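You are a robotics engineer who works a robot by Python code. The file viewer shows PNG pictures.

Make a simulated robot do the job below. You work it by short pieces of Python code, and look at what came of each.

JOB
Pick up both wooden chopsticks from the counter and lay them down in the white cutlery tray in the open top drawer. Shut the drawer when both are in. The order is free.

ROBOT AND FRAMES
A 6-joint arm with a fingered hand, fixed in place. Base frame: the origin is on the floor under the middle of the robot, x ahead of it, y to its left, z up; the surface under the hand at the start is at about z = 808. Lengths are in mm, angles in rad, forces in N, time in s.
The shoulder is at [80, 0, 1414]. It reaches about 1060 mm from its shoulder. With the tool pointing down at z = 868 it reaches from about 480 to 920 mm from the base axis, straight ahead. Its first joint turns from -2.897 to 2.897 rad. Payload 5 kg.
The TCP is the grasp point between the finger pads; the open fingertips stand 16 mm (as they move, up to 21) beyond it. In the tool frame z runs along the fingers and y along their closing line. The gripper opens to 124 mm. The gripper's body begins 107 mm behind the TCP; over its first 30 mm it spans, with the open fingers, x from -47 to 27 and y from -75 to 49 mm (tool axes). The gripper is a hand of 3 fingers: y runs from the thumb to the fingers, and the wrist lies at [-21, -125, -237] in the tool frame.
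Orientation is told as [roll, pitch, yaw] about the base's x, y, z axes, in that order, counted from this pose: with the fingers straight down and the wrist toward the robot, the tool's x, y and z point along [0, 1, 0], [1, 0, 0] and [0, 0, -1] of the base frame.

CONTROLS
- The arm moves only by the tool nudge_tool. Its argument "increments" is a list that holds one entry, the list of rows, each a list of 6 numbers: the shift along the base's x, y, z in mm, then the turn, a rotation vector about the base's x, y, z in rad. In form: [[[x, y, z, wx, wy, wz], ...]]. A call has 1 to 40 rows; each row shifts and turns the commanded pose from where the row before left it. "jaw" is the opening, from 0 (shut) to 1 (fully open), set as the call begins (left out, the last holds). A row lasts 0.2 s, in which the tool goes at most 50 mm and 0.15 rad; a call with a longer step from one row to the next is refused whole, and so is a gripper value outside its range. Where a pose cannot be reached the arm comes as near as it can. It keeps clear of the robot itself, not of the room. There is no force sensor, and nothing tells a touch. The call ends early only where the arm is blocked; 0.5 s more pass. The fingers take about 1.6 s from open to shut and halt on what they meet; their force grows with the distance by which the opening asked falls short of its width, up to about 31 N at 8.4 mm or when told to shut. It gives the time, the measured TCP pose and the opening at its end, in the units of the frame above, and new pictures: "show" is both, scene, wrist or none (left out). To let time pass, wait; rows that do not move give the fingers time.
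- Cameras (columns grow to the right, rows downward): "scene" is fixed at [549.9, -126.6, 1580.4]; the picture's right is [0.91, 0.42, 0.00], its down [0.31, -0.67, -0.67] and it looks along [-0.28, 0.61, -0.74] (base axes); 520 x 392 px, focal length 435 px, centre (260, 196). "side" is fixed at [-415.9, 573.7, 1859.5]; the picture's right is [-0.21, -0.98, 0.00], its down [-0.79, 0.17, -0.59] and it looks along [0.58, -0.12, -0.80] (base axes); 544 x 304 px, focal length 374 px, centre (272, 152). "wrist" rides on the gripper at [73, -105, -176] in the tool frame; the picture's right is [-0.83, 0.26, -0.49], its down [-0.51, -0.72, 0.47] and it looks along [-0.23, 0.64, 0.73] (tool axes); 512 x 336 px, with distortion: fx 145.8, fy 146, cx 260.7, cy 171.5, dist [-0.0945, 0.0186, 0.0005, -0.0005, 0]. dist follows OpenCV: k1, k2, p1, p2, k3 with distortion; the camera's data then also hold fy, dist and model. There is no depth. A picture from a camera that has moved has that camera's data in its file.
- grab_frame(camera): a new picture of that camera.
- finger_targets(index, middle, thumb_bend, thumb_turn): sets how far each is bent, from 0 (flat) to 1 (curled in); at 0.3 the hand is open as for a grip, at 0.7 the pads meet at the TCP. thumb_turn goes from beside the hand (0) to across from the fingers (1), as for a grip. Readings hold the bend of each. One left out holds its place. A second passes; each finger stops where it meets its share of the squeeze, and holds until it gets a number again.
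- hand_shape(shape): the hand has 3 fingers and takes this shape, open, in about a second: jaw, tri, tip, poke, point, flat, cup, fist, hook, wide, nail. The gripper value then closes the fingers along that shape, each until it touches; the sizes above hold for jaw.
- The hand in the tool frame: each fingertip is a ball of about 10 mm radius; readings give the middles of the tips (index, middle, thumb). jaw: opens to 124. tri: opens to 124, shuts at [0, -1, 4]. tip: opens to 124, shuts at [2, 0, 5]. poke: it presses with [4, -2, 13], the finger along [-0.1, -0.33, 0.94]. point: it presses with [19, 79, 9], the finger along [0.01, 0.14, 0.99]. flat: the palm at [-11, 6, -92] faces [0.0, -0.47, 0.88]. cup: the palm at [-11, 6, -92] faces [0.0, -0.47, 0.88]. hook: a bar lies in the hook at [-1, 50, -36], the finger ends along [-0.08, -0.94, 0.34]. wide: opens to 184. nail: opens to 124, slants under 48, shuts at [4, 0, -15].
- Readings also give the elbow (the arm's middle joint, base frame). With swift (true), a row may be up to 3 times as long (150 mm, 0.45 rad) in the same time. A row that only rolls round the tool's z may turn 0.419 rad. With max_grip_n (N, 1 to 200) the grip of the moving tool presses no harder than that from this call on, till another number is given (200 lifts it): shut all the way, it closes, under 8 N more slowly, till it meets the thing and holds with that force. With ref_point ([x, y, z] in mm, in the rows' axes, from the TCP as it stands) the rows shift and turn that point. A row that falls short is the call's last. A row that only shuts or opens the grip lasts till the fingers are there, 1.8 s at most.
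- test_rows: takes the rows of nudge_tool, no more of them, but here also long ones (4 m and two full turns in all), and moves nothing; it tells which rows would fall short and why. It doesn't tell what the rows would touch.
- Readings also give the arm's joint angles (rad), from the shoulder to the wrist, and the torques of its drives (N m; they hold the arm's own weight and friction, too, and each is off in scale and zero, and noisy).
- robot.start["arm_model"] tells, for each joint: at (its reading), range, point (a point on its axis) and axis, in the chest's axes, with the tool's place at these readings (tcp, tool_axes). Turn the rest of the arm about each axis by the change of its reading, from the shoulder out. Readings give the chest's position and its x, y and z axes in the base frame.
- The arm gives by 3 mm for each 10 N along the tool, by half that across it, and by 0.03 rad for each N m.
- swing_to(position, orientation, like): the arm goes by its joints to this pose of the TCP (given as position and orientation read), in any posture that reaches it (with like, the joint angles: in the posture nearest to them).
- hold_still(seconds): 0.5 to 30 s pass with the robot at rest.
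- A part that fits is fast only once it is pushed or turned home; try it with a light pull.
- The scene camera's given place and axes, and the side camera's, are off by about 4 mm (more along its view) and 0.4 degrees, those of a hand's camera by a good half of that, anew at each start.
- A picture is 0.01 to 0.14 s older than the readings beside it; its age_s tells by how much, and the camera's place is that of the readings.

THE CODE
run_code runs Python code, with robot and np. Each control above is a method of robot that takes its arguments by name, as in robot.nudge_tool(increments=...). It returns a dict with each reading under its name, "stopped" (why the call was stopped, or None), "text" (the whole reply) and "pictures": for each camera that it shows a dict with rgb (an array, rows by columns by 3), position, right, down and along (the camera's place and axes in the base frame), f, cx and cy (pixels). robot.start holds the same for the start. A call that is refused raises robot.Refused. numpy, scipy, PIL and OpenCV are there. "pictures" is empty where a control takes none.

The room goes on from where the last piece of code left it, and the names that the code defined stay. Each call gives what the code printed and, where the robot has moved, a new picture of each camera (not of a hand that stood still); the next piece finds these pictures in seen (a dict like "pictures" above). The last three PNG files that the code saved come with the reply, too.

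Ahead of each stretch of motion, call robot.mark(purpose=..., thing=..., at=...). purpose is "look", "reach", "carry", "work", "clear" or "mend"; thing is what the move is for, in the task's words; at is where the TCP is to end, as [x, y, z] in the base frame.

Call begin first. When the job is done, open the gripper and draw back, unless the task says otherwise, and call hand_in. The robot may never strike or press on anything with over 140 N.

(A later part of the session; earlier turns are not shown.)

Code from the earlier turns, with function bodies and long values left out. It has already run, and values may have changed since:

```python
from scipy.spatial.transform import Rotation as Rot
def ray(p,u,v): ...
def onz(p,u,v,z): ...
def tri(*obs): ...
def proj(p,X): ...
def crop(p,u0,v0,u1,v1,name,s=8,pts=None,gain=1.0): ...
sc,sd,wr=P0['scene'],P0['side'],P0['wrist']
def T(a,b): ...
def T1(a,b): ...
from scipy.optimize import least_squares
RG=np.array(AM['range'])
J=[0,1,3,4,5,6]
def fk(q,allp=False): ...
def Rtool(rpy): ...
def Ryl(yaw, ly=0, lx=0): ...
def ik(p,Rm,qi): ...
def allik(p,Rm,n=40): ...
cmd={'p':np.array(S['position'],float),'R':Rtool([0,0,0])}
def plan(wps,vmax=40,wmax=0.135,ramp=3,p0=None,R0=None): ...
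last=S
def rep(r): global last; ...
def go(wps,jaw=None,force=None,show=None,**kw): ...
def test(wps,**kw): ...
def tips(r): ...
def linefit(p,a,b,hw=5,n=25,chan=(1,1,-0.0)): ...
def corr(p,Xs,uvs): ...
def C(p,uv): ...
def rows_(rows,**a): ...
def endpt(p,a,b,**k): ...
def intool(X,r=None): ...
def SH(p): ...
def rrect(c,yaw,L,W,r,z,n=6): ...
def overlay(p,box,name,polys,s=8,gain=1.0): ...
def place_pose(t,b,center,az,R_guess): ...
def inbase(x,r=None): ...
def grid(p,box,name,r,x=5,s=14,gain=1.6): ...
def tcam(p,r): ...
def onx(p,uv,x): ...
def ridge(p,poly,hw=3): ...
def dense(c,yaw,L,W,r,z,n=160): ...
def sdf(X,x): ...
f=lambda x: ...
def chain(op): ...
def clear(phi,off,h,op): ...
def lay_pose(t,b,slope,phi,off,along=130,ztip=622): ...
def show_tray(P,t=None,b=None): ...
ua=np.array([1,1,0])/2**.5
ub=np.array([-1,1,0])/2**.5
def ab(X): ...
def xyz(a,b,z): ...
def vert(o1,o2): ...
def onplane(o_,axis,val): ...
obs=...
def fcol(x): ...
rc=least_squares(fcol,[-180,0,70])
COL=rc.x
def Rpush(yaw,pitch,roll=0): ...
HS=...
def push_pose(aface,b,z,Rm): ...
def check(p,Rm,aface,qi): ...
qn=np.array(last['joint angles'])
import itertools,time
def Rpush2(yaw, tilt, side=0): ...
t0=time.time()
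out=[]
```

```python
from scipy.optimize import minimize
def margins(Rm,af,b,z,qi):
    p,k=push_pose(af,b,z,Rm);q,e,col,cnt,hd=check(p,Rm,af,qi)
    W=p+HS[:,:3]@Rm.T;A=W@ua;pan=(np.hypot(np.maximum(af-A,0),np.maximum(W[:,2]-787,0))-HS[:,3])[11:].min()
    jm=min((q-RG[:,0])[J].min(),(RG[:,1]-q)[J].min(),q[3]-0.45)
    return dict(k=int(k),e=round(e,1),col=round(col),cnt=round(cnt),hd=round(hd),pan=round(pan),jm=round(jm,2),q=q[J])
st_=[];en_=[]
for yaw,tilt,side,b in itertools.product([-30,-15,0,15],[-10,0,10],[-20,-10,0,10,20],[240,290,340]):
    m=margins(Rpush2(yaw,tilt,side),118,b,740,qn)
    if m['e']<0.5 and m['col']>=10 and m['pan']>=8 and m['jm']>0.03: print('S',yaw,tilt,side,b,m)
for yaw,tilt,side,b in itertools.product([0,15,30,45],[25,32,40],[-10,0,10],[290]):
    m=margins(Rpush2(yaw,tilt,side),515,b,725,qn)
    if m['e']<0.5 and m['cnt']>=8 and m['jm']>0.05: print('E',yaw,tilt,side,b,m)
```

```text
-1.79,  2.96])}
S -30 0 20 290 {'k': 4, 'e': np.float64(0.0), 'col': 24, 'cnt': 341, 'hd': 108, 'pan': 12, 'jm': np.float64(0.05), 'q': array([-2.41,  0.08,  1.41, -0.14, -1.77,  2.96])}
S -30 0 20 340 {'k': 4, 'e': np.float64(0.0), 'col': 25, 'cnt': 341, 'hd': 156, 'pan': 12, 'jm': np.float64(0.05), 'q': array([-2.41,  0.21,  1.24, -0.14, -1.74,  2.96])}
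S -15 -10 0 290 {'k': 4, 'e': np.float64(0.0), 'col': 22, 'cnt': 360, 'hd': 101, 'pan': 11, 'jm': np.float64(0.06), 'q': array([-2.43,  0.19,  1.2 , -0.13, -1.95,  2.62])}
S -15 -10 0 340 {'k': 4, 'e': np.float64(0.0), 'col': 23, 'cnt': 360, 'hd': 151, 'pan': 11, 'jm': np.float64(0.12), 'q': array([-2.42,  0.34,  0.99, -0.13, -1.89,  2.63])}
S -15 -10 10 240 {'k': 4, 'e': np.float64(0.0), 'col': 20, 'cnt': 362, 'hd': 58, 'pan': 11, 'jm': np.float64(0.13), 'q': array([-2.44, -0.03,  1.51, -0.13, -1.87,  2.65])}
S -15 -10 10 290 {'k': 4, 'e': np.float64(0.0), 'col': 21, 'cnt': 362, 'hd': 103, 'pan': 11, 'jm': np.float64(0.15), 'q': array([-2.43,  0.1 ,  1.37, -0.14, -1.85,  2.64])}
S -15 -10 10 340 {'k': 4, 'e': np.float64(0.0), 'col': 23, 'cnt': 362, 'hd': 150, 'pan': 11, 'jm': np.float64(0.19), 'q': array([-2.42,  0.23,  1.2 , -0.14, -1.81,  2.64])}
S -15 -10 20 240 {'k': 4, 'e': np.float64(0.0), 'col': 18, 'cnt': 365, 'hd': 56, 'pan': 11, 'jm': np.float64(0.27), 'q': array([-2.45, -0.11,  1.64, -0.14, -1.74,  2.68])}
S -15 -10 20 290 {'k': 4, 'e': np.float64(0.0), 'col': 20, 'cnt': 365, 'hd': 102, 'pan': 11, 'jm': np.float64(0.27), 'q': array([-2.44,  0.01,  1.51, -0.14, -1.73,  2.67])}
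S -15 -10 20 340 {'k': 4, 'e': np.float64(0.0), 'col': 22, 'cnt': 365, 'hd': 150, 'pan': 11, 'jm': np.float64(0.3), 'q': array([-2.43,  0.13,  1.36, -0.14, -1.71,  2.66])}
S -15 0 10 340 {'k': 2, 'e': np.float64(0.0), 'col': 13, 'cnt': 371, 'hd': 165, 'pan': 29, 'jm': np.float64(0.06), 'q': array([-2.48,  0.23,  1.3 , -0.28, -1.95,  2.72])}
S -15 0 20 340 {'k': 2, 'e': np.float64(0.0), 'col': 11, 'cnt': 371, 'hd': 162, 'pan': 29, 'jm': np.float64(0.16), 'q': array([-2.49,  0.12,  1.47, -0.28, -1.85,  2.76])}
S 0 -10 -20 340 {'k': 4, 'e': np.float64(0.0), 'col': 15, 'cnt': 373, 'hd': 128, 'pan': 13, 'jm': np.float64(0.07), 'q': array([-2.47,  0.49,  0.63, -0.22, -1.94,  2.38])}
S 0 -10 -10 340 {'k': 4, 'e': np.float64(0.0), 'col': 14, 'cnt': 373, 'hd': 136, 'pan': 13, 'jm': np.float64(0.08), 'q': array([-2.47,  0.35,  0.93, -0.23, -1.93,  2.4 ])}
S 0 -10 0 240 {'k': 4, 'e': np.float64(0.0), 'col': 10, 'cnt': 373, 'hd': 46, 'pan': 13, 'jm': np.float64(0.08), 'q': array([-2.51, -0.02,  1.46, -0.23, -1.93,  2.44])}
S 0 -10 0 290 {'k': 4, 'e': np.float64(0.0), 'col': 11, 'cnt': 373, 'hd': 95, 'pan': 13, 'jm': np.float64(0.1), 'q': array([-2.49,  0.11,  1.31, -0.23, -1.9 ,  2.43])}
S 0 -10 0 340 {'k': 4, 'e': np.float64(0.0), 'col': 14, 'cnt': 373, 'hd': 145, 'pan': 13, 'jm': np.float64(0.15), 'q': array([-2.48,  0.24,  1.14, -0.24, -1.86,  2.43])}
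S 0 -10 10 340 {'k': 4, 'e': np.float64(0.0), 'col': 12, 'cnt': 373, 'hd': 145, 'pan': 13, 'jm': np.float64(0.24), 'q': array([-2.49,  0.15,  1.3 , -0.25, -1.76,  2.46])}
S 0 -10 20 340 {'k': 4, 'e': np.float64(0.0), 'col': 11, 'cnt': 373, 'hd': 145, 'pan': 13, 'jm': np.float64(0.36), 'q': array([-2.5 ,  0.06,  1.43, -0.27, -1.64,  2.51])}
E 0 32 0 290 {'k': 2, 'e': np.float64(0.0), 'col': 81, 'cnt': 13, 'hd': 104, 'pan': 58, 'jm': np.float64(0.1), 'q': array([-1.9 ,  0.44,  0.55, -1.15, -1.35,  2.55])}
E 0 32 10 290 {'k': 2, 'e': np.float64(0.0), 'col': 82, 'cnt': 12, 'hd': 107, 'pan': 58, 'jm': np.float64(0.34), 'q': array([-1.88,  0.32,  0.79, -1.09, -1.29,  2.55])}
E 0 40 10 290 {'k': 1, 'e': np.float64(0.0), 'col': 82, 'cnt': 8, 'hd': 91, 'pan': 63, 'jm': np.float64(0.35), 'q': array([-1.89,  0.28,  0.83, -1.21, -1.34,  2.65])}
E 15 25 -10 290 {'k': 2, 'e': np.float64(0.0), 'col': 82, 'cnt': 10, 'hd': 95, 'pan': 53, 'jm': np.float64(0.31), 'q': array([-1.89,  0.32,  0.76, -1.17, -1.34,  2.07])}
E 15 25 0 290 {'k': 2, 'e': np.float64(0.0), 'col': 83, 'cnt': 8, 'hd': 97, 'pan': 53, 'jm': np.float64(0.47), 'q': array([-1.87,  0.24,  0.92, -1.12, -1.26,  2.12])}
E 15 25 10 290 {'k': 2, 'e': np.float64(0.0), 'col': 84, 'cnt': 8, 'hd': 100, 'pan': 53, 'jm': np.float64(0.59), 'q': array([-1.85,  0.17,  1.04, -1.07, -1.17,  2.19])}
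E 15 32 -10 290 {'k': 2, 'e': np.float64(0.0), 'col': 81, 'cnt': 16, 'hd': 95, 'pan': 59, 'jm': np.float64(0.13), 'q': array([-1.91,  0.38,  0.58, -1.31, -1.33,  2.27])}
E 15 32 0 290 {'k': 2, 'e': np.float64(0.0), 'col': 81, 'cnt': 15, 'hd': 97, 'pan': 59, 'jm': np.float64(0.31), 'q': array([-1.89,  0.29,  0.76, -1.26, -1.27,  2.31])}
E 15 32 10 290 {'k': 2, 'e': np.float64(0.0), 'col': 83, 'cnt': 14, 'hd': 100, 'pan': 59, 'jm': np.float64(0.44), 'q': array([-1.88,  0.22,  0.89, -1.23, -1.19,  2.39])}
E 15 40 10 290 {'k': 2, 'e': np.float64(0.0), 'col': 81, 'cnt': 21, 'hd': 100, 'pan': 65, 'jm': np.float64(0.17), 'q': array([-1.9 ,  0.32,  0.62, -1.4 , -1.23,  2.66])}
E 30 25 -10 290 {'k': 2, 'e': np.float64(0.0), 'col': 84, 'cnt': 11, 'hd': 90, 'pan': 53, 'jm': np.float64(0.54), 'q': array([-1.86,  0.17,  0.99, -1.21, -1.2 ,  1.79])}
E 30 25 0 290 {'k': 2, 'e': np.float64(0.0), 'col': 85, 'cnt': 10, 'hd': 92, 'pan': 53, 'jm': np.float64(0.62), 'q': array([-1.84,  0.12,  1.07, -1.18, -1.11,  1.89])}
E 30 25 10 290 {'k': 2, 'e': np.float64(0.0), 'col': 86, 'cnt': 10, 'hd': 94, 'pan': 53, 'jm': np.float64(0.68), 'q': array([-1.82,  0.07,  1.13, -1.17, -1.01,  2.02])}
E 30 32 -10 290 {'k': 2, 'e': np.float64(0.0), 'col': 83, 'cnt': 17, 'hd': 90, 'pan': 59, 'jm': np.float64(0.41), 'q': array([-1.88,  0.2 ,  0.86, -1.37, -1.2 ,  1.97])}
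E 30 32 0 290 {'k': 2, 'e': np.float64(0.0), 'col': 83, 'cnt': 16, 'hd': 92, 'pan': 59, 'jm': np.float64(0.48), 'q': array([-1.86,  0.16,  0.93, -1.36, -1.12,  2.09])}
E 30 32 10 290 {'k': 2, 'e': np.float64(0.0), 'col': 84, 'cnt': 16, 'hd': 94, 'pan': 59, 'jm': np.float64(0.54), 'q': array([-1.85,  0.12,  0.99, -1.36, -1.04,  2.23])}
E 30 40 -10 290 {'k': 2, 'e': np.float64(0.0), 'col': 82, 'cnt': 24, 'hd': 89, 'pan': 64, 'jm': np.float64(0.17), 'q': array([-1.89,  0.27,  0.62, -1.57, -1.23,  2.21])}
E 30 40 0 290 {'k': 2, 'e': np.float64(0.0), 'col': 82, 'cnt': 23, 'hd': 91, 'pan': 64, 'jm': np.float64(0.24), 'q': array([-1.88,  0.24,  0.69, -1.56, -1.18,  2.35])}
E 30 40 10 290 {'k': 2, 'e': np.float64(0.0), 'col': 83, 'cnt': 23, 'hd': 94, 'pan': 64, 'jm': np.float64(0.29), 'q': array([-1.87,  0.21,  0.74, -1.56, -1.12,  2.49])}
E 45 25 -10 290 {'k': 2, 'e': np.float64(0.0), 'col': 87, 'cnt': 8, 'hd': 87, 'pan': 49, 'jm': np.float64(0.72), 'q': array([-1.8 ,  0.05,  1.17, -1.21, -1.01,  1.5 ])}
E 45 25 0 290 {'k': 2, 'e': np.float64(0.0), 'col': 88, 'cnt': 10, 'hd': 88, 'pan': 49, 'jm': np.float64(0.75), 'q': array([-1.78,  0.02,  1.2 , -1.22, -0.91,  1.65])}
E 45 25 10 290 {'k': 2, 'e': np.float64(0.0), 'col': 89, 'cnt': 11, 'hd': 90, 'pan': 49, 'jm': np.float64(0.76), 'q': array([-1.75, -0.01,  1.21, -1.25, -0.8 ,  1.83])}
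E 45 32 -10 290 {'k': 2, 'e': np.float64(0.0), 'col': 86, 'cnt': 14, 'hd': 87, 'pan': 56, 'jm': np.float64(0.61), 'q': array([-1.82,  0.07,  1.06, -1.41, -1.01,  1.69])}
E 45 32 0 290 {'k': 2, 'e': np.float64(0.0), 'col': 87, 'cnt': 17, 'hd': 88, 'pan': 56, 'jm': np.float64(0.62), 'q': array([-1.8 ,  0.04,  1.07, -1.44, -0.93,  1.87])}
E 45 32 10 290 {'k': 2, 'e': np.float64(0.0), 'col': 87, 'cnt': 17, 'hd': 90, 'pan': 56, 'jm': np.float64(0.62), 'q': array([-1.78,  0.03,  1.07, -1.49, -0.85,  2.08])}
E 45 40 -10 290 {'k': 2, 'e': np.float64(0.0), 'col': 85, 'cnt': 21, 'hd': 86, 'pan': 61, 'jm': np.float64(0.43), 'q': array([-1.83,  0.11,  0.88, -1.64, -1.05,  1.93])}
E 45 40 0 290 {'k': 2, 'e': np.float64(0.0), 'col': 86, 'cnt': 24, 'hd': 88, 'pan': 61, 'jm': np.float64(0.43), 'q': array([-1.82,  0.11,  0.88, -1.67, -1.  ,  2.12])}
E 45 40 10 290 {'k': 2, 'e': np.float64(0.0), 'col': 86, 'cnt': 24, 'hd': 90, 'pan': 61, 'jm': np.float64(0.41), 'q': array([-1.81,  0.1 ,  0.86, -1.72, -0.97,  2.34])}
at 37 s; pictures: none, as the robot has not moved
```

```python
bP,zP=295,725
def Rs(f):
    return Rpush2(-12+f*37,-4+f*39,10-f*8)
RS=Rs(0);pS,k=push_pose(117,bP,zP,RS);print(ab(pS),k)
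def boxd(X,lo,hi): return np.linalg.norm(np.maximum(np.maximum(np.array(lo)-X,X-np.array(hi)),0),axis=1)
def audit(PP,RR,af=137):
    q=np.array(last['joint angles'])
    for i,(p,Rm) in enumerate(zip(PP,RR)):
        a_=af[i] if np.ndim(af) else af
        q,e,col,cnt,_=check(p,Rm,a_,q);W=p+HS[:,:3]@Rm.T;X=np.c_[W@ua,W@ub,W[:,2]]
        pan=(boxd(X,(a_,-203,590),(a_+17,392,786))-HS[:,3]);hd=(boxd(X,(a_-28,28,688),(a_,167,702))-HS[:,3]).min()
        sw=(boxd(X,(a_,365,600),(520,388,705))-HS[:,3]).min()
        print(i,np.round(ab(p)),'e',round(e,1),'col',round(col),'cnt',round(cnt),'pan',round(pan.min()),pan.argmin(),'hd',round(hd),'sw',round(sw),q[J])
Rup=Rpush2(-5,-14,10)
wps=[(cmd['p']+[-3,-3,55],cmd['R']),(xyz(310,215,795),Rpush2(3,-5,10)),(xyz(170,262,826),Rpush2(-8,-14,15)),(xyz(ab(pS)[0]-3,ab(pS)[1],792),Rpush2(-12,-11,15)),(pS,RS)]
rows,PP,RR=plan(wps,vmax=[30,40,40,35,30],wmax=0.12,ramp=2);audit(PP,RR)
print(robot.test_rows(increments=[rows])['text'])
```

```text
[ 68.94 334.27 644.77] 4
0 [410. 182. 650.] e 0.0 col 88 cnt 53 pan 91 16 hd 182 sw 78 [-1.77  0.01  1.3  -0.82 -1.45  1.7 ]
1 [409. 182. 661.] e 0.0 col 88 cnt 47 pan 96 16 hd 188 sw 87 [-1.77  0.    1.34 -0.81 -1.47  1.67]
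2 [408. 182. 680.] e 0.0 col 88 cnt 40 pan 108 16 hd 199 sw 106 [-1.77 -0.01  1.41 -0.81 -1.51  1.63]
3 [405. 182. 709.] e 0.0 col 89 cnt 38 pan 129 16 hd 216 sw 136 [-1.77 -0.04  1.52 -0.8  -1.57  1.58]
4 [387. 187. 739.] e 0.0 col 88 cnt 48 pan 159 15 hd 217 sw 153 [-1.76 -0.08  1.68 -0.7  -1.64  1.55]
5 [356. 199. 768.] e 0.0 col 87 cnt 78 pan 152 10 hd 206 sw 157 [-1.79 -0.11  1.83 -0.61 -1.74  1.58]
6 [321. 211. 790.] e 0.0 col 85 cnt 113 pan 133 9 hd 194 sw 162 [-1.83 -0.15  1.95 -0.52 -1.81  1.65]
7 [287. 222. 803.] e 0.0 col 82 cnt 147 pan 107 9 hd 185 sw 165 [-1.88 -0.16  2.01 -0.46 -1.9   1.73]
8 [249. 232. 814.] e 0.0 col 78 cnt 186 pan 83 9 hd 175 sw 167 [-1.96 -0.15  2.04 -0.4  -1.99  1.84]
9 [210. 244. 822.] e 14.6 col 71 cnt 226 pan 66 9 hd 160 sw 167 [-2.03 -0.18  2.07 -0.33 -2.01  1.96]
10 [175. 259. 826.] e 26.5 col 65 cnt 261 pan 51 0 hd 150 sw 162 [-2.1  -0.18  2.08 -0.25 -2.01  2.08]
11 [142. 280. 824.] e 32.7 col 55 cnt 294 pan 37 1 hd 148 sw 148 [-2.2  -0.16  2.04 -0.22 -2.01  2.22]
12 [107. 304. 816.] e 35.3 col 40 cnt 329 pan 28 1 hd 152 sw 129 [-2.31 -0.11  1.97 -0.2  -2.01  2.36]
13 [ 78. 325. 805.] e 33.2 col 28 cnt 357 pan 32 2 hd 158 sw 118 [-2.39 -0.05  1.88 -0.18 -2.01  2.48]
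14 [ 66. 334. 792.] e 27.4 col 22 cnt 368 pan 30 2 hd 157 sw 108 [-2.42 -0.02  1.81 -0.17 -2.01  2.54]
15 [ 66. 334. 775.] e 20.2 col 20 cnt 368 pan 23 2 hd 147 sw 95 [-2.44  0.    1.75 -0.19 -2.01  2.56]
16 [ 66. 334. 750.] e 7.9 col 19 cnt 368 pan 22 2 hd 135 sw 79 [-2.45  0.03  1.67 -0.2  -2.01  2.59]
17 [ 67. 334. 720.] e 0.0 col 16 cnt 369 pan 20 4 hd 123 sw 64 [-2.47  0.06  1.56 -0.21 -1.97  2.62]
18 [ 67. 334. 684.] e 0.0 col 14 cnt 371 pan 19 4 hd 117 sw 58 [-2.48  0.08  1.43 -0.22 -1.89  2.65]
19 [ 68. 334. 658.] e 0.0 col 13 cnt 374 pan 20 4 hd 109 sw 58 [-2.48  0.11  1.33 -0.23 -1.83  2.68]
20 [ 69. 334. 645.] e 0.0 col 12 cnt 376 pan 20 4 hd 106 sw 57 [-2.48  0.12  1.27 -0.23 -1.79  2.69]
would fall short: row 9, 10, 11, 12 (row 9: joint 5 at its end (1 is at the shoulder); short by 27.0 mm and 0.052 rad; another posture of the arm reaches the last pose)
fingertips at the last pose, as now bent (base frame): [[-166.0, 285.0, 657.0], [-184.0, 269.0, 702.0], [-202.0, 290.0, 666.0]]
at 37 s; pictures: scene, wrist, side
```

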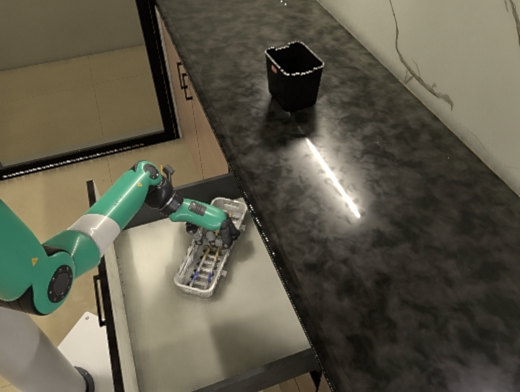

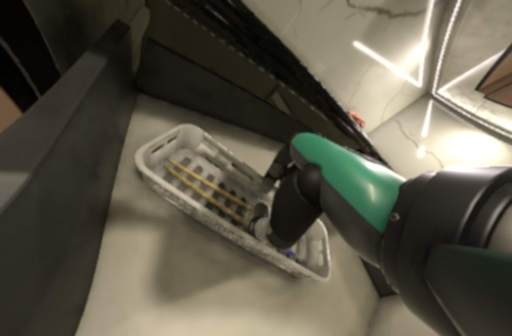

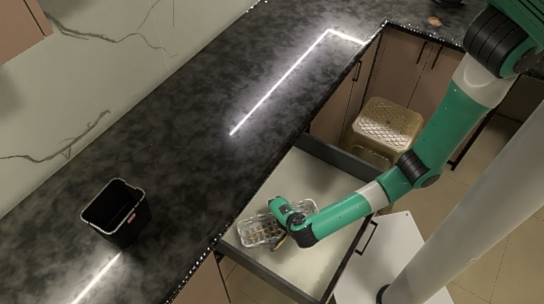

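```python
def push_pose(aface,b,z,Rm):
    W=HS[:,:3]@Rm.T;lead=W@ua+HS[:,3];k=np.argmax(lead[:11])
    return xyz(aface-lead[k],b-W[2]@ub,z-W[2,2]),k
bP,zP=290,725
def Rs(f): return Rpush2(-5+f*30,-7+f*42,15-f*13)
RS=Rs(0);pS,k=push_pose(117,bP,zP,RS);aS=ab(pS);print(aS,k)
wps=[(cmd['p']+[-3,-3,50],cmd['R']),(xyz(315,215,785),Rpush2(8,-6,12)),(xyz(165,270,818),Rpush2(2,-22,24)),(xyz(aS[0],aS[1],785),Rpush2(-3,-18,22)),(pS,RS)]
rows,PP,RR=plan(wps,vmax=[30,40,40,35,30],wmax=0.12,ramp=2);audit(PP,RR)
print(robot.test_rows(increments=[rows])['text'])
afs=np.linspace(117,513,12);pp=[push_pose(a,bP,zP,Rs(np.clip((a-117)/330,0,1)))[0] for a in afs];rr=[Rs(np.clip((a-117)/330,0,1)) for a in afs]
audit(pp,rr,afs)
```

```text
[ 61.7  328.24 701.99] 4
0 [410. 182. 650.] e 0.0 col 88 cnt 53 pan 91 16 hd 182 sw 78 [-1.77  0.01  1.3  -0.82 -1.45  1.7 ]
1 [409. 182. 661.] e 0.0 col 88 cnt 47 pan 96 16 hd 188 sw 87 [-1.77  0.    1.34 -0.81 -1.47  1.67]
2 [408. 182. 680.] e 0.0 col 88 cnt 40 pan 108 16 hd 199 sw 106 [-1.77 -0.01  1.41 -0.81 -1.51  1.63]
3 [403. 182. 708.] e 0.0 col 89 cnt 39 pan 131 16 hd 215 sw 138 [-1.77 -0.04  1.54 -0.78 -1.56  1.58]
4 [386. 188. 735.] e 0.0 col 89 cnt 49 pan 157 15 hd 214 sw 152 [-1.75 -0.09  1.7  -0.68 -1.61  1.54]
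5 [357. 199. 761.] e 0.0 col 89 cnt 75 pan 151 10 hd 203 sw 155 [-1.77 -0.14  1.84 -0.58 -1.67  1.54]
6 [325. 211. 780.] e 0.0 col 87 cnt 106 pan 133 10 hd 191 sw 160 [-1.79 -0.18  1.96 -0.48 -1.71  1.58]
7 [294. 222. 793.] e 0.0 col 86 cnt 136 pan 109 9 hd 181 sw 162 [-1.83 -0.2   2.03 -0.4  -1.76  1.63]
8 [258. 234. 804.] e 0.0 col 83 cnt 171 pan 83 9 hd 173 sw 163 [-1.88 -0.22  2.08 -0.32 -1.82  1.68]
9 [219. 248. 812.] e 0.0 col 79 cnt 208 pan 64 9 hd 158 sw 158 [-1.94 -0.23  2.12 -0.24 -1.86  1.76]
10 [183. 262. 817.] e 0.0 col 75 cnt 239 pan 48 8 hd 143 sw 151 [-1.99 -0.24  2.14 -0.16 -1.88  1.85]
11 [149. 278. 817.] e 0.0 col 66 cnt 270 pan 30 0 hd 136 sw 141 [-2.09 -0.23  2.13 -0.12 -1.89  1.96]
12 [112. 299. 811.] e 0.0 col 49 cnt 307 pan 17 1 hd 138 sw 125 [-2.23 -0.19  2.08 -0.13 -1.92  2.13]
13 [ 79. 318. 801.] e 0.0 col 34 cnt 340 pan 15 2 hd 143 sw 110 [-2.34 -0.14  2.01 -0.14 -1.93  2.27]
14 [ 62. 328. 787.] e 0.0 col 27 cnt 357 pan 19 2 hd 144 sw 101 [-2.4  -0.11  1.94 -0.14 -1.92  2.35]
15 [ 62. 328. 768.] e 0.0 col 22 cnt 361 pan 19 2 hd 135 sw 90 [-2.44 -0.08  1.86 -0.18 -1.92  2.42]
16 [ 62. 328. 738.] e 0.0 col 16 cnt 365 pan 18 3 hd 122 sw 74 [-2.48 -0.05  1.75 -0.23 -1.9   2.49]
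17 [ 62. 328. 715.] e 0.0 col 11 cnt 369 pan 18 4 hd 116 sw 67 [-2.5  -0.02  1.65 -0.25 -1.87  2.54]
18 [ 62. 328. 702.] e 0.0 col 9 cnt 371 pan 20 4 hd 114 sw 66 [-2.51 -0.01  1.59 -0.26 -1.86  2.57]
every row is in reach
fingertips at the last pose, as now bent (base frame): [[-166.0, 278.0, 712.0], [-177.0, 258.0, 758.0], [-201.0, 278.0, 725.0]]
0 [ 62. 328. 702.] e 0.0 col 9 cnt 371 pan 0 4 hd 110 sw 51 [-2.51 -0.01  1.59 -0.26 -1.86  2.57]
1 [102. 326. 697.] e 0.0 col 15 cnt 336 pan 0 2 hd 108 sw 49 [-2.47 -0.01  1.56 -0.37 -1.83  2.49]
2 [139. 324. 693.] e 0.0 col 20 cnt 305 pan 0 2 hd 107 sw 50 [-2.43 -0.01  1.52 -0.48 -1.8   2.43]
3 [177. 321. 688.] e 0.0 col 26 cnt 270 pan 0 2 hd 105 sw 50 [-2.4  -0.    1.47 -0.58 -1.75  2.37]
4 [215. 319. 684.] e 0.0 col 33 cnt 234 pan 0 2 hd 103 sw 51 [-2.35  0.    1.41 -0.69 -1.7   2.32]
5 [254. 316. 680.] e 0.0 col 40 cnt 200 pan 0 2 hd 102 sw 52 [-2.3   0.01  1.35 -0.8  -1.63  2.28]
6 [293. 312. 676.] e 0.0 col 47 cnt 166 pan 0 2 hd 100 sw 53 [-2.25  0.03  1.27 -0.91 -1.56  2.25]
7 [332. 309. 673.] e 0.0 col 54 cnt 132 pan 0 2 hd 98 sw 55 [-2.19  0.05  1.18 -1.02 -1.48  2.24]
8 [372. 305. 670.] e 0.0 col 62 cnt 101 pan 0 2 hd 97 sw 56 [-2.12  0.08  1.08 -1.15 -1.4   2.24]
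9 [412. 301. 668.] e 0.0 col 69 cnt 73 pan 0 2 hd 95 sw 58 [-2.05  0.12  0.95 -1.29 -1.32  2.27]
10 [449. 300. 667.] e 0.0 col 76 cnt 47 pan 0 2 hd 95 sw 58 [-1.97  0.16  0.88 -1.35 -1.25  2.27]
11 [485. 300. 667.] e 0.0 col 82 cnt 20 pan 0 2 hd 95 sw 58 [-1.89  0.21  0.82 -1.39 -1.18  2.28]
at 37 s; pictures: scene, wrist, side
```

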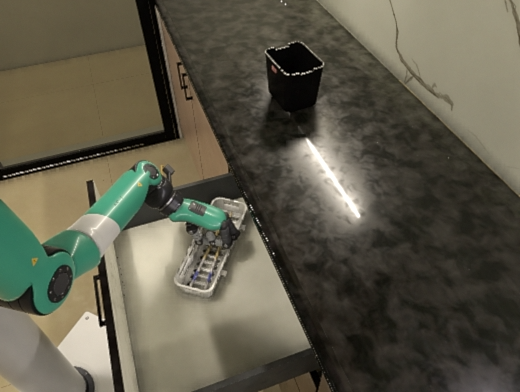

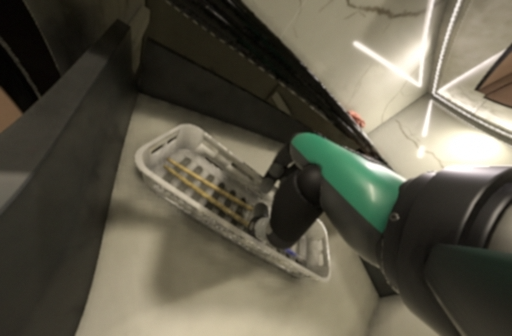

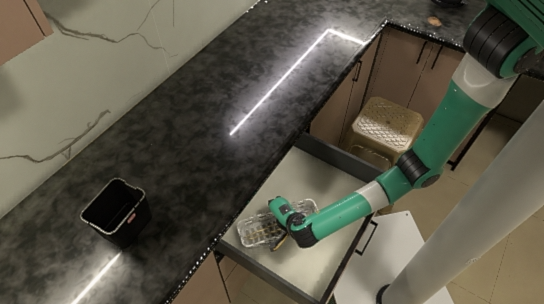

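```python
bP,zP=310,725
def Rs(f): return Rpush2(-11+f*38,-8+f*43,15-f*11)
RS=Rs(0);pS,k=push_pose(117,bP,zP,RS);aS=ab(pS);print(aS,k)
wps=[(cmd['p']+[-3,-3,50],cmd['R']),(xyz(315,220,788),Rpush2(8,-6,12)),(xyz(160,285,828),Rpush2(0,-23,25)),(xyz(aS[0]-3,aS[1],795),Rpush2(-7,-19,23)),(pS,RS)]
kw=dict(vmax=[30,40,40,35,28],wmax=0.12,ramp=2)
rows,PP,RR=plan(wps,**kw);audit(PP,RR)
t=robot.test_rows(increments=[rows])['text'];print(t)
if 'every row is in reach' in t:
    robot.mark(purpose='reach',thing='front of the top drawer',at=[round(float(x)) for x in pS])
    r=go(wps,jaw=0.03,force=200,**kw)
```

```text
[ 62.61 351.82 703.22] 4
0 [410. 182. 650.] e 0.0 col 88 cnt 53 pan 91 16 hd 182 sw 78 [-1.77  0.01  1.3  -0.82 -1.45  1.7 ]
1 [409. 182. 660.] e 0.0 col 88 cnt 47 pan 96 16 hd 188 sw 87 [-1.77  0.    1.34 -0.81 -1.47  1.67]
2 [408. 182. 680.] e 0.0 col 88 cnt 40 pan 108 16 hd 199 sw 106 [-1.77 -0.01  1.41 -0.81 -1.51  1.63]
3 [404. 182. 707.] e 0.0 col 89 cnt 39 pan 130 16 hd 215 sw 137 [-1.77 -0.04  1.53 -0.78 -1.56  1.58]
4 [386. 189. 735.] e 0.0 col 89 cnt 49 pan 157 15 hd 215 sw 151 [-1.76 -0.09  1.69 -0.68 -1.61  1.54]
5 [358. 201. 761.] e 0.0 col 88 cnt 74 pan 152 10 hd 205 sw 154 [-1.77 -0.13  1.84 -0.58 -1.67  1.54]
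6 [327. 215. 782.] e 0.0 col 87 cnt 104 pan 135 10 hd 194 sw 157 [-1.8  -0.17  1.95 -0.49 -1.72  1.58]
7 [296. 228. 796.] e 0.0 col 85 cnt 134 pan 112 9 hd 187 sw 160 [-1.83 -0.19  2.02 -0.4  -1.77  1.63]
8 [262. 241. 808.] e 0.0 col 83 cnt 168 pan 89 9 hd 181 sw 161 [-1.88 -0.19  2.07 -0.33 -1.84  1.68]
9 [224. 255. 819.] e 0.0 col 79 cnt 204 pan 73 9 hd 168 sw 158 [-1.93 -0.2   2.11 -0.24 -1.89  1.76]
10 [188. 270. 826.] e 0.0 col 74 cnt 237 pan 59 8 hd 155 sw 153 [-1.99 -0.2   2.13 -0.16 -1.92  1.85]
11 [156. 287. 828.] e 0.0 col 70 cnt 264 pan 42 0 hd 150 sw 144 [-2.04 -0.19  2.13 -0.08 -1.92  1.94]
12 [122. 309. 824.] e 0.0 col 57 cnt 298 pan 29 1 hd 153 sw 129 [-2.18 -0.15  2.09 -0.1  -1.95  2.11]
13 [ 88. 332. 815.] e 0.0 col 42 cnt 332 pan 26 2 hd 162 sw 114 [-2.29 -0.1   2.01 -0.1  -1.96  2.26]
14 [ 64. 349. 803.] e 0.0 col 31 cnt 355 pan 26 2 hd 168 sw 105 [-2.36 -0.05  1.93 -0.1  -1.96  2.36]
15 [ 60. 352. 789.] e 0.0 col 27 cnt 362 pan 24 2 hd 164 sw 96 [-2.39 -0.03  1.87 -0.11 -1.96  2.43]
16 [ 60. 352. 767.] e 0.0 col 23 cnt 365 pan 23 2 hd 154 sw 81 [-2.42 -0.    1.78 -0.15 -1.95  2.49]
17 [ 61. 352. 737.] e 0.0 col 19 cnt 368 pan 21 3 hd 143 sw 63 [-2.45  0.03  1.66 -0.18 -1.92  2.55]
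18 [ 62. 352. 715.] e 0.0 col 18 cnt 370 pan 19 4 hd 137 sw 55 [-2.46  0.05  1.57 -0.19 -1.89  2.6 ]
19 [ 63. 352. 703.] e 0.0 col 16 cnt 371 pan 20 4 hd 135 sw 52 [-2.47  0.07  1.52 -0.2  -1.87  2.62]
every row is in reach
fingertips at the last pose, as now bent (base frame): [[-182.0, 294.0, 713.0], [-194.0, 276.0, 760.0], [-216.0, 298.0, 726.0]]
19 rows
stopped None t 41.5 pos [-203.8, 295.2, 703.4] err [0.71 2.15 0.18] rot err deg [ 0.08 -0.24  0.16] w 3.1
 tips [[6.1, 12.0, -14.0], [-13.9, -4.2, -57.2], [3.4, -13.1, -16.0]] bend [0.74, 0.93, 0.51, 1.0] 
 q [-2.464, 0.068, 0.0, 1.511, -0.208, -1.873, 2.613] tau [0.0, 12.07, 0.93, 11.32, -0.38, -0.41, 0.06]
at 41 s; pictures: scene, wrist, side
```

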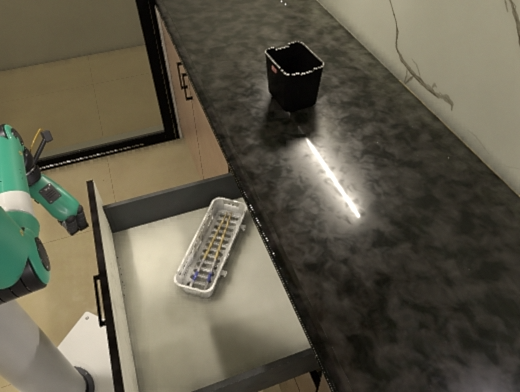

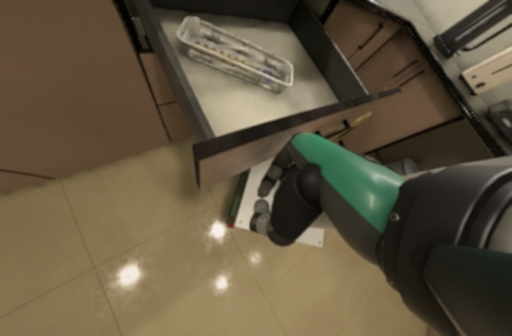

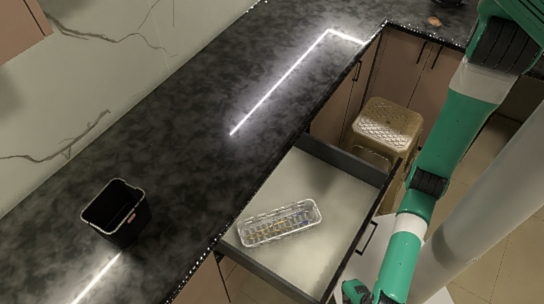

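```python
P11=seen;w11=P11['wrist']
crop(P11['scene'],160,185,265,310,'a.png',8);crop(P11['side'],225,185,335,260,'b.png',9)
def rect(a,b0,b1,z0,z1):
    c=[xyz(a,b0,z0),xyz(a,b1,z0),xyz(a,b1,z1),xyz(a,b0,z1),xyz(a,b0,z0)];return np.vstack([np.linspace(c[i],c[i+1],12) for i in range(4)])
overlay(w11,(110,0,420,250),'c.png',[(rect(137,-203,390,600,785),'red'),(rect(513,-203,405,100,590),'cyan'),(rect(513,410,900,100,785),'lime')],s=5,gain=1.4)
```

```text
at 41 s; pictures: a.png, b.png, c.png
```

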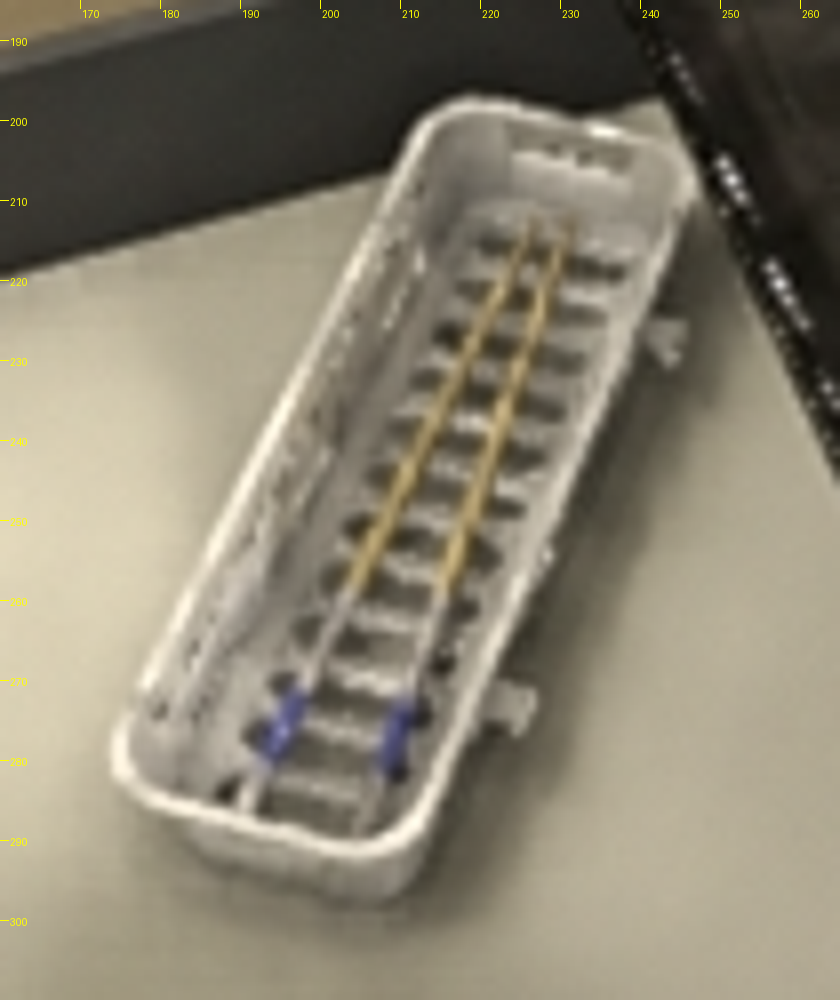

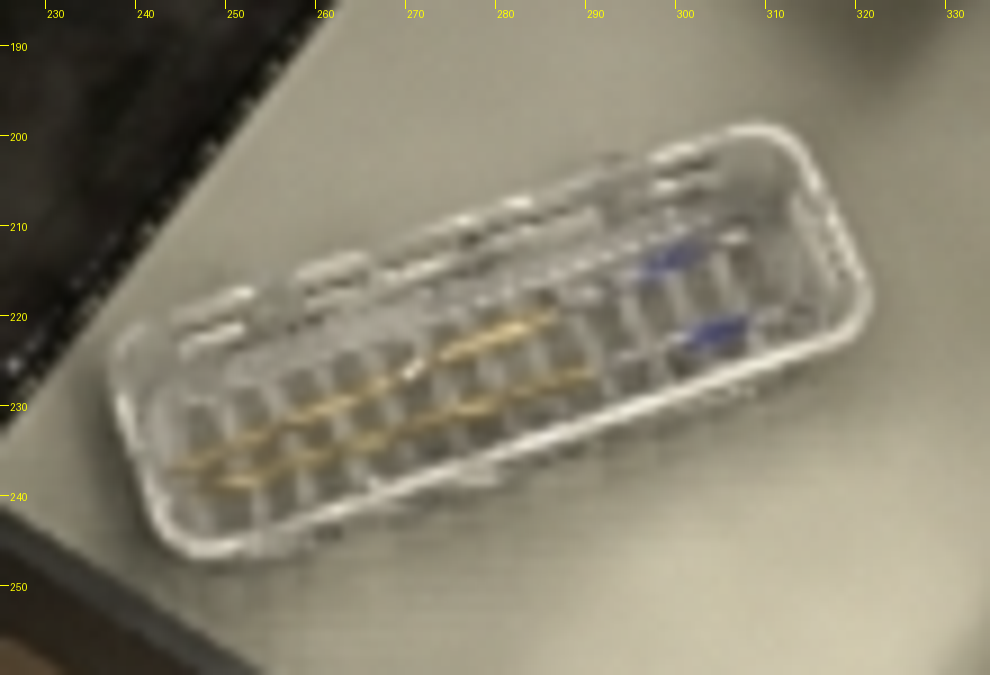

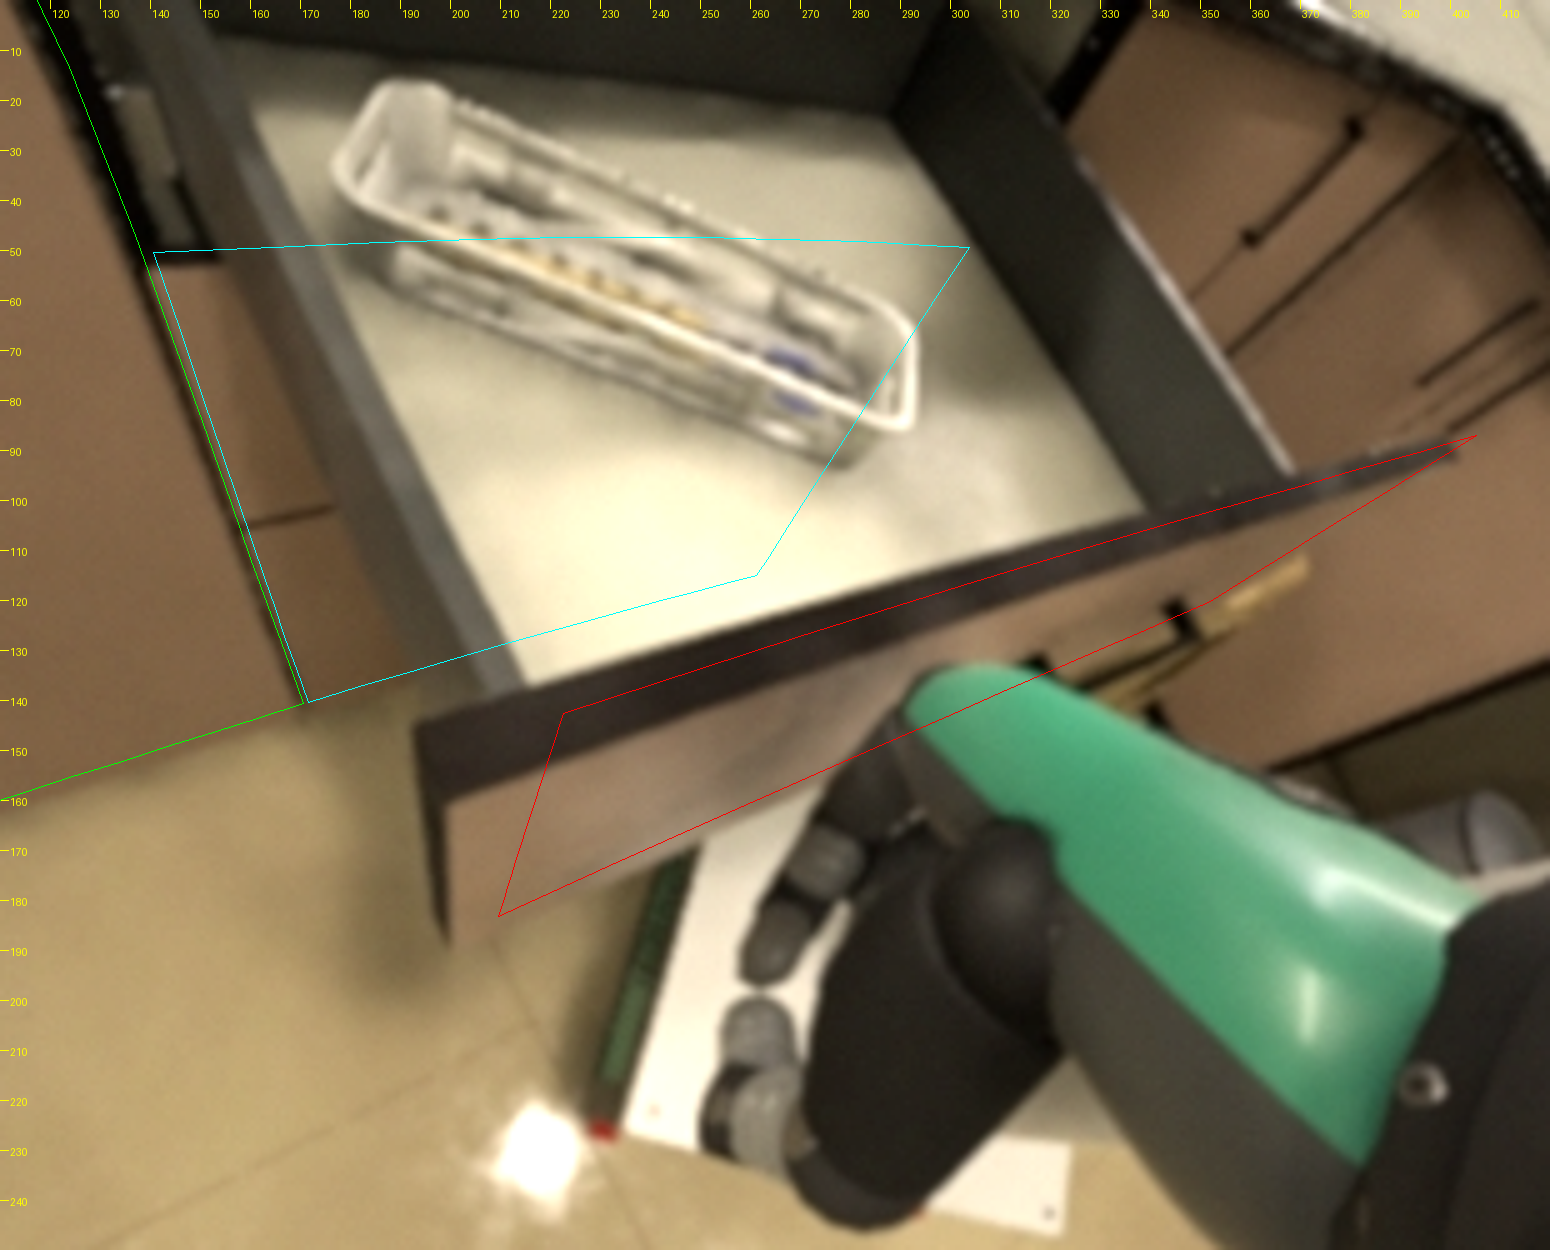

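```python
X,e=tri(C(w11,(199,160.3)),C(sc,(86.5,181.2)));print('outer corner',ab(X),e)
X,e=tri(C(w11,(192.5,144.7)),C(sc,(92.7,180)));print('inner corner',ab(X),e)
X,e=tri(C(w11,(141,53)),C(sd,(218.7,263)));print('next drawer corner',ab(X),e)
X,e=tri(C(w11,(159.5,105)),C(sd,(224.7,281.5)));print('third drawer corner',ab(X),e)
def stroke(a0,a1,steps):
    afs=a0+np.r_[0,np.cumsum(steps)]/np.sum(steps)*(a1-a0);PP=[];RR=[]
    for a in afs:
        f=np.clip((a-135)/320,0,1);Rm=Rs(f);z=zP-13*np.clip((a-117)/25,0,1);PP.append(push_pose(a,bP,z,Rm)[0]);RR.append(Rm)
    return afs,PP,RR
afs,PP,RR=stroke(117,490,[7,8,8,10,14,18]+[22]*12+[18,14,8,4])
PP[0]=cmd['p'];RR[0]=cmd['R']
rows=[list(map(float,np.r_[PP[i+1]-PP[i],Rot.from_matrix(RR[i+1]@RR[i].T).as_rotvec()])) for i in range(len(PP)-1)]
audit(PP,RR,afs)
print(robot.test_rows(increments=[rows])['text'])
p,k=push_pose(513,bP,712,Rs(1));W=p+HS[:,:3]@Rs(1).T;A=W@ua
print((np.hypot(np.maximum(487-A,0),np.maximum(np.maximum(768-W[:,2],W[:,2]-808),0))-HS[:,3]).min())
```

```text
outer corner [135.15 411.89 764.24] [1.0, 1.0]
inner corner [151.3  410.86 764.84] [1.7, 1.7]
next drawer corner [514.96 407.28 581.98] [1.1, 1.1]
third drawer corner [512.54 406.71 385.68] [2.6, 2.6]
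0 [ 63. 352. 703.] e 0.0 col 16 cnt 371 pan 0 4 hd 133 sw 37 [-2.47  0.07  1.52 -0.2  -1.87  2.62]
1 [ 70. 352. 700.] e 0.0 col 19 cnt 364 pan 0 4 hd 131 sw 36 [-2.45  0.07  1.51 -0.21 -1.86  2.6 ]
2 [ 78. 352. 695.] e 0.0 col 21 cnt 356 pan 0 4 hd 129 sw 36 [-2.43  0.06  1.5  -0.21 -1.85  2.59]
3 [ 86. 352. 691.] e 0.0 col 23 cnt 349 pan 0 4 hd 127 sw 36 [-2.42  0.07  1.48 -0.23 -1.83  2.57]
4 [ 98. 351. 688.] e 0.0 col 24 cnt 339 pan 0 4 hd 126 sw 35 [-2.41  0.06  1.47 -0.26 -1.82  2.55]
5 [114. 350. 687.] e 0.0 col 26 cnt 325 pan 0 4 hd 126 sw 33 [-2.4   0.06  1.46 -0.31 -1.81  2.52]
6 [133. 349. 684.] e 0.0 col 28 cnt 308 pan 0 2 hd 125 sw 33 [-2.38  0.06  1.44 -0.37 -1.79  2.49]
7 [156. 347. 682.] e 0.0 col 30 cnt 289 pan 0 2 hd 124 sw 34 [-2.37  0.06  1.42 -0.44 -1.76  2.45]
8 [179. 345. 679.] e 0.0 col 33 cnt 270 pan 0 2 hd 124 sw 34 [-2.35  0.06  1.39 -0.51 -1.73  2.42]
9 [202. 343. 676.] e 0.0 col 35 cnt 250 pan 0 2 hd 123 sw 35 [-2.33  0.07  1.36 -0.58 -1.69  2.39]
10 [225. 341. 673.] e 0.0 col 38 cnt 229 pan 0 2 hd 123 sw 35 [-2.31  0.07  1.32 -0.65 -1.66  2.36]
11 [248. 339. 670.] e 0.0 col 42 cnt 209 pan 0 2 hd 122 sw 36 [-2.29  0.07  1.28 -0.72 -1.61  2.33]
12 [271. 337. 668.] e 0.0 col 45 cnt 188 pan 0 2 hd 122 sw 36 [-2.26  0.08  1.23 -0.8  -1.57  2.31]
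13 [295. 335. 665.] e 0.0 col 49 cnt 168 pan 0 2 hd 121 sw 37 [-2.23  0.09  1.18 -0.87 -1.52  2.3 ]
14 [319. 332. 663.] e 0.0 col 53 cnt 148 pan 0 2 hd 120 sw 37 [-2.2   0.1   1.13 -0.95 -1.47  2.29]
15 [343. 330. 661.] e 0.0 col 57 cnt 129 pan 0 2 hd 118 sw 38 [-2.17  0.11  1.07 -1.03 -1.42  2.29]
16 [367. 327. 659.] e 0.0 col 61 cnt 111 pan 0 2 hd 117 sw 39 [-2.13  0.13  1.   -1.12 -1.37  2.29]
17 [392. 324. 657.] e 0.0 col 65 cnt 94 pan 0 2 hd 116 sw 39 [-2.09  0.16  0.92 -1.21 -1.32  2.31]
18 [416. 321. 655.] e 0.0 col 69 cnt 78 pan 0 2 hd 115 sw 40 [-2.05  0.19  0.82 -1.31 -1.28  2.34]
19 [436. 320. 654.] e 0.0 col 73 cnt 66 pan 0 2 hd 114 sw 40 [-2.01  0.22  0.77 -1.37 -1.24  2.36]
20 [450. 320. 654.] e 0.0 col 75 cnt 55 pan 0 2 hd 114 sw 40 [-1.98  0.23  0.74 -1.39 -1.21  2.36]
21 [458. 320. 654.] e 0.0 col 77 cnt 49 pan 0 2 hd 114 sw 40 [-1.96  0.24  0.72 -1.4  -1.2   2.36]
22 [462. 320. 654.] e 0.0 col 78 cnt 46 pan 0 2 hd 114 sw 40 [-1.95  0.25  0.72 -1.4  -1.19  2.37]
every row is in reach
fingertips at the last pose, as now bent (base frame): [[102.0, 556.0, 675.0], [83.0, 515.0, 697.0], [83.0, 544.0, 663.0]]
16.227281497176325
at 41 s; pictures: scene, wrist, side
```

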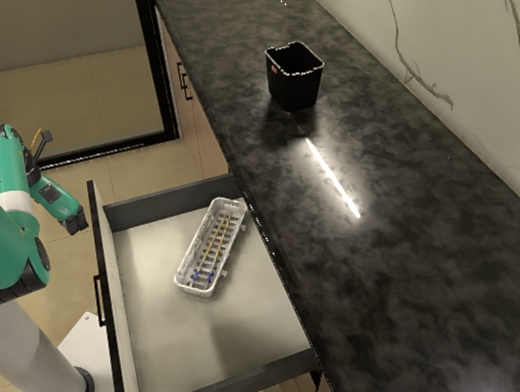

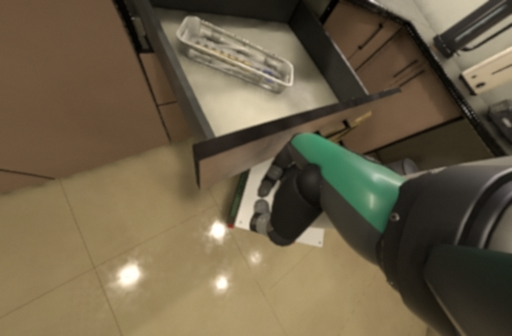

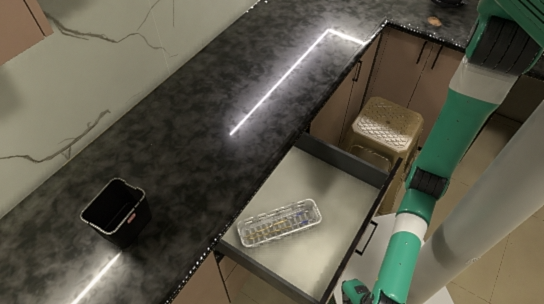

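```python
pE,_=push_pose(514,bP,712,Rs(1))
robot.mark(purpose='work',thing='top drawer: push it shut',at=[round(float(x)) for x in pE])
r=rows_(rows)
```

```text
stopped None t 46.2 pos [99.0, 553.4, 655.8] err [-0.87  0.54  1.31] rot err deg [ 0.43 -0.46  0.25] w 4.0
 tips [[6.5, 12.9, -13.8], [-13.9, -4.2, -57.2], [3.4, -13.1, -16.0]] bend [0.74, 0.93, 0.52, 1.0] 
 q [-1.951, 0.257, 0.0, 0.695, -1.419, -1.194, 2.382] tau [0.67, 14.69, 1.17, 10.07, -1.28, -0.91, 0.28]
at 46 s; pictures: scene, wrist, side
```

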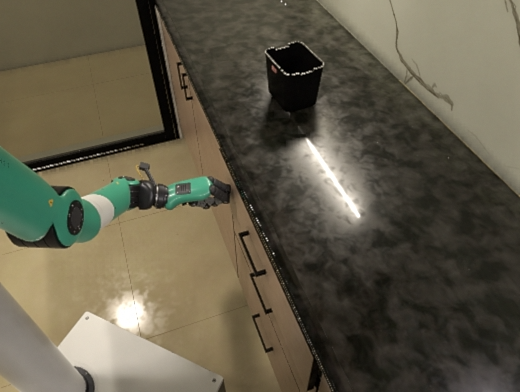

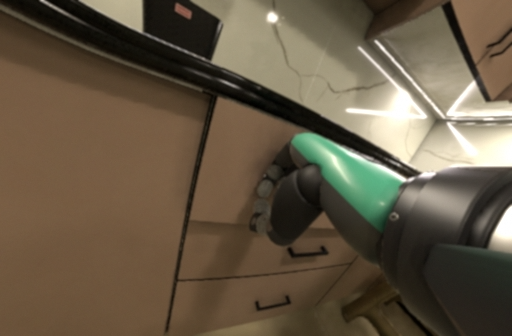

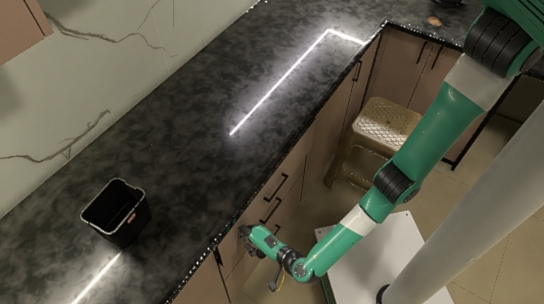

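```python
P12=seen
crop(P12['scene'],215,215,300,360,'a.png',8,gain=1.8);crop(P12['side'],205,160,310,290,'b.png',9,gain=1.8);crop(P12['wrist'],150,70,350,320,'c.png',5,gain=1.6)
```

```text
at 46 s; pictures: a.png, b.png, c.png
```

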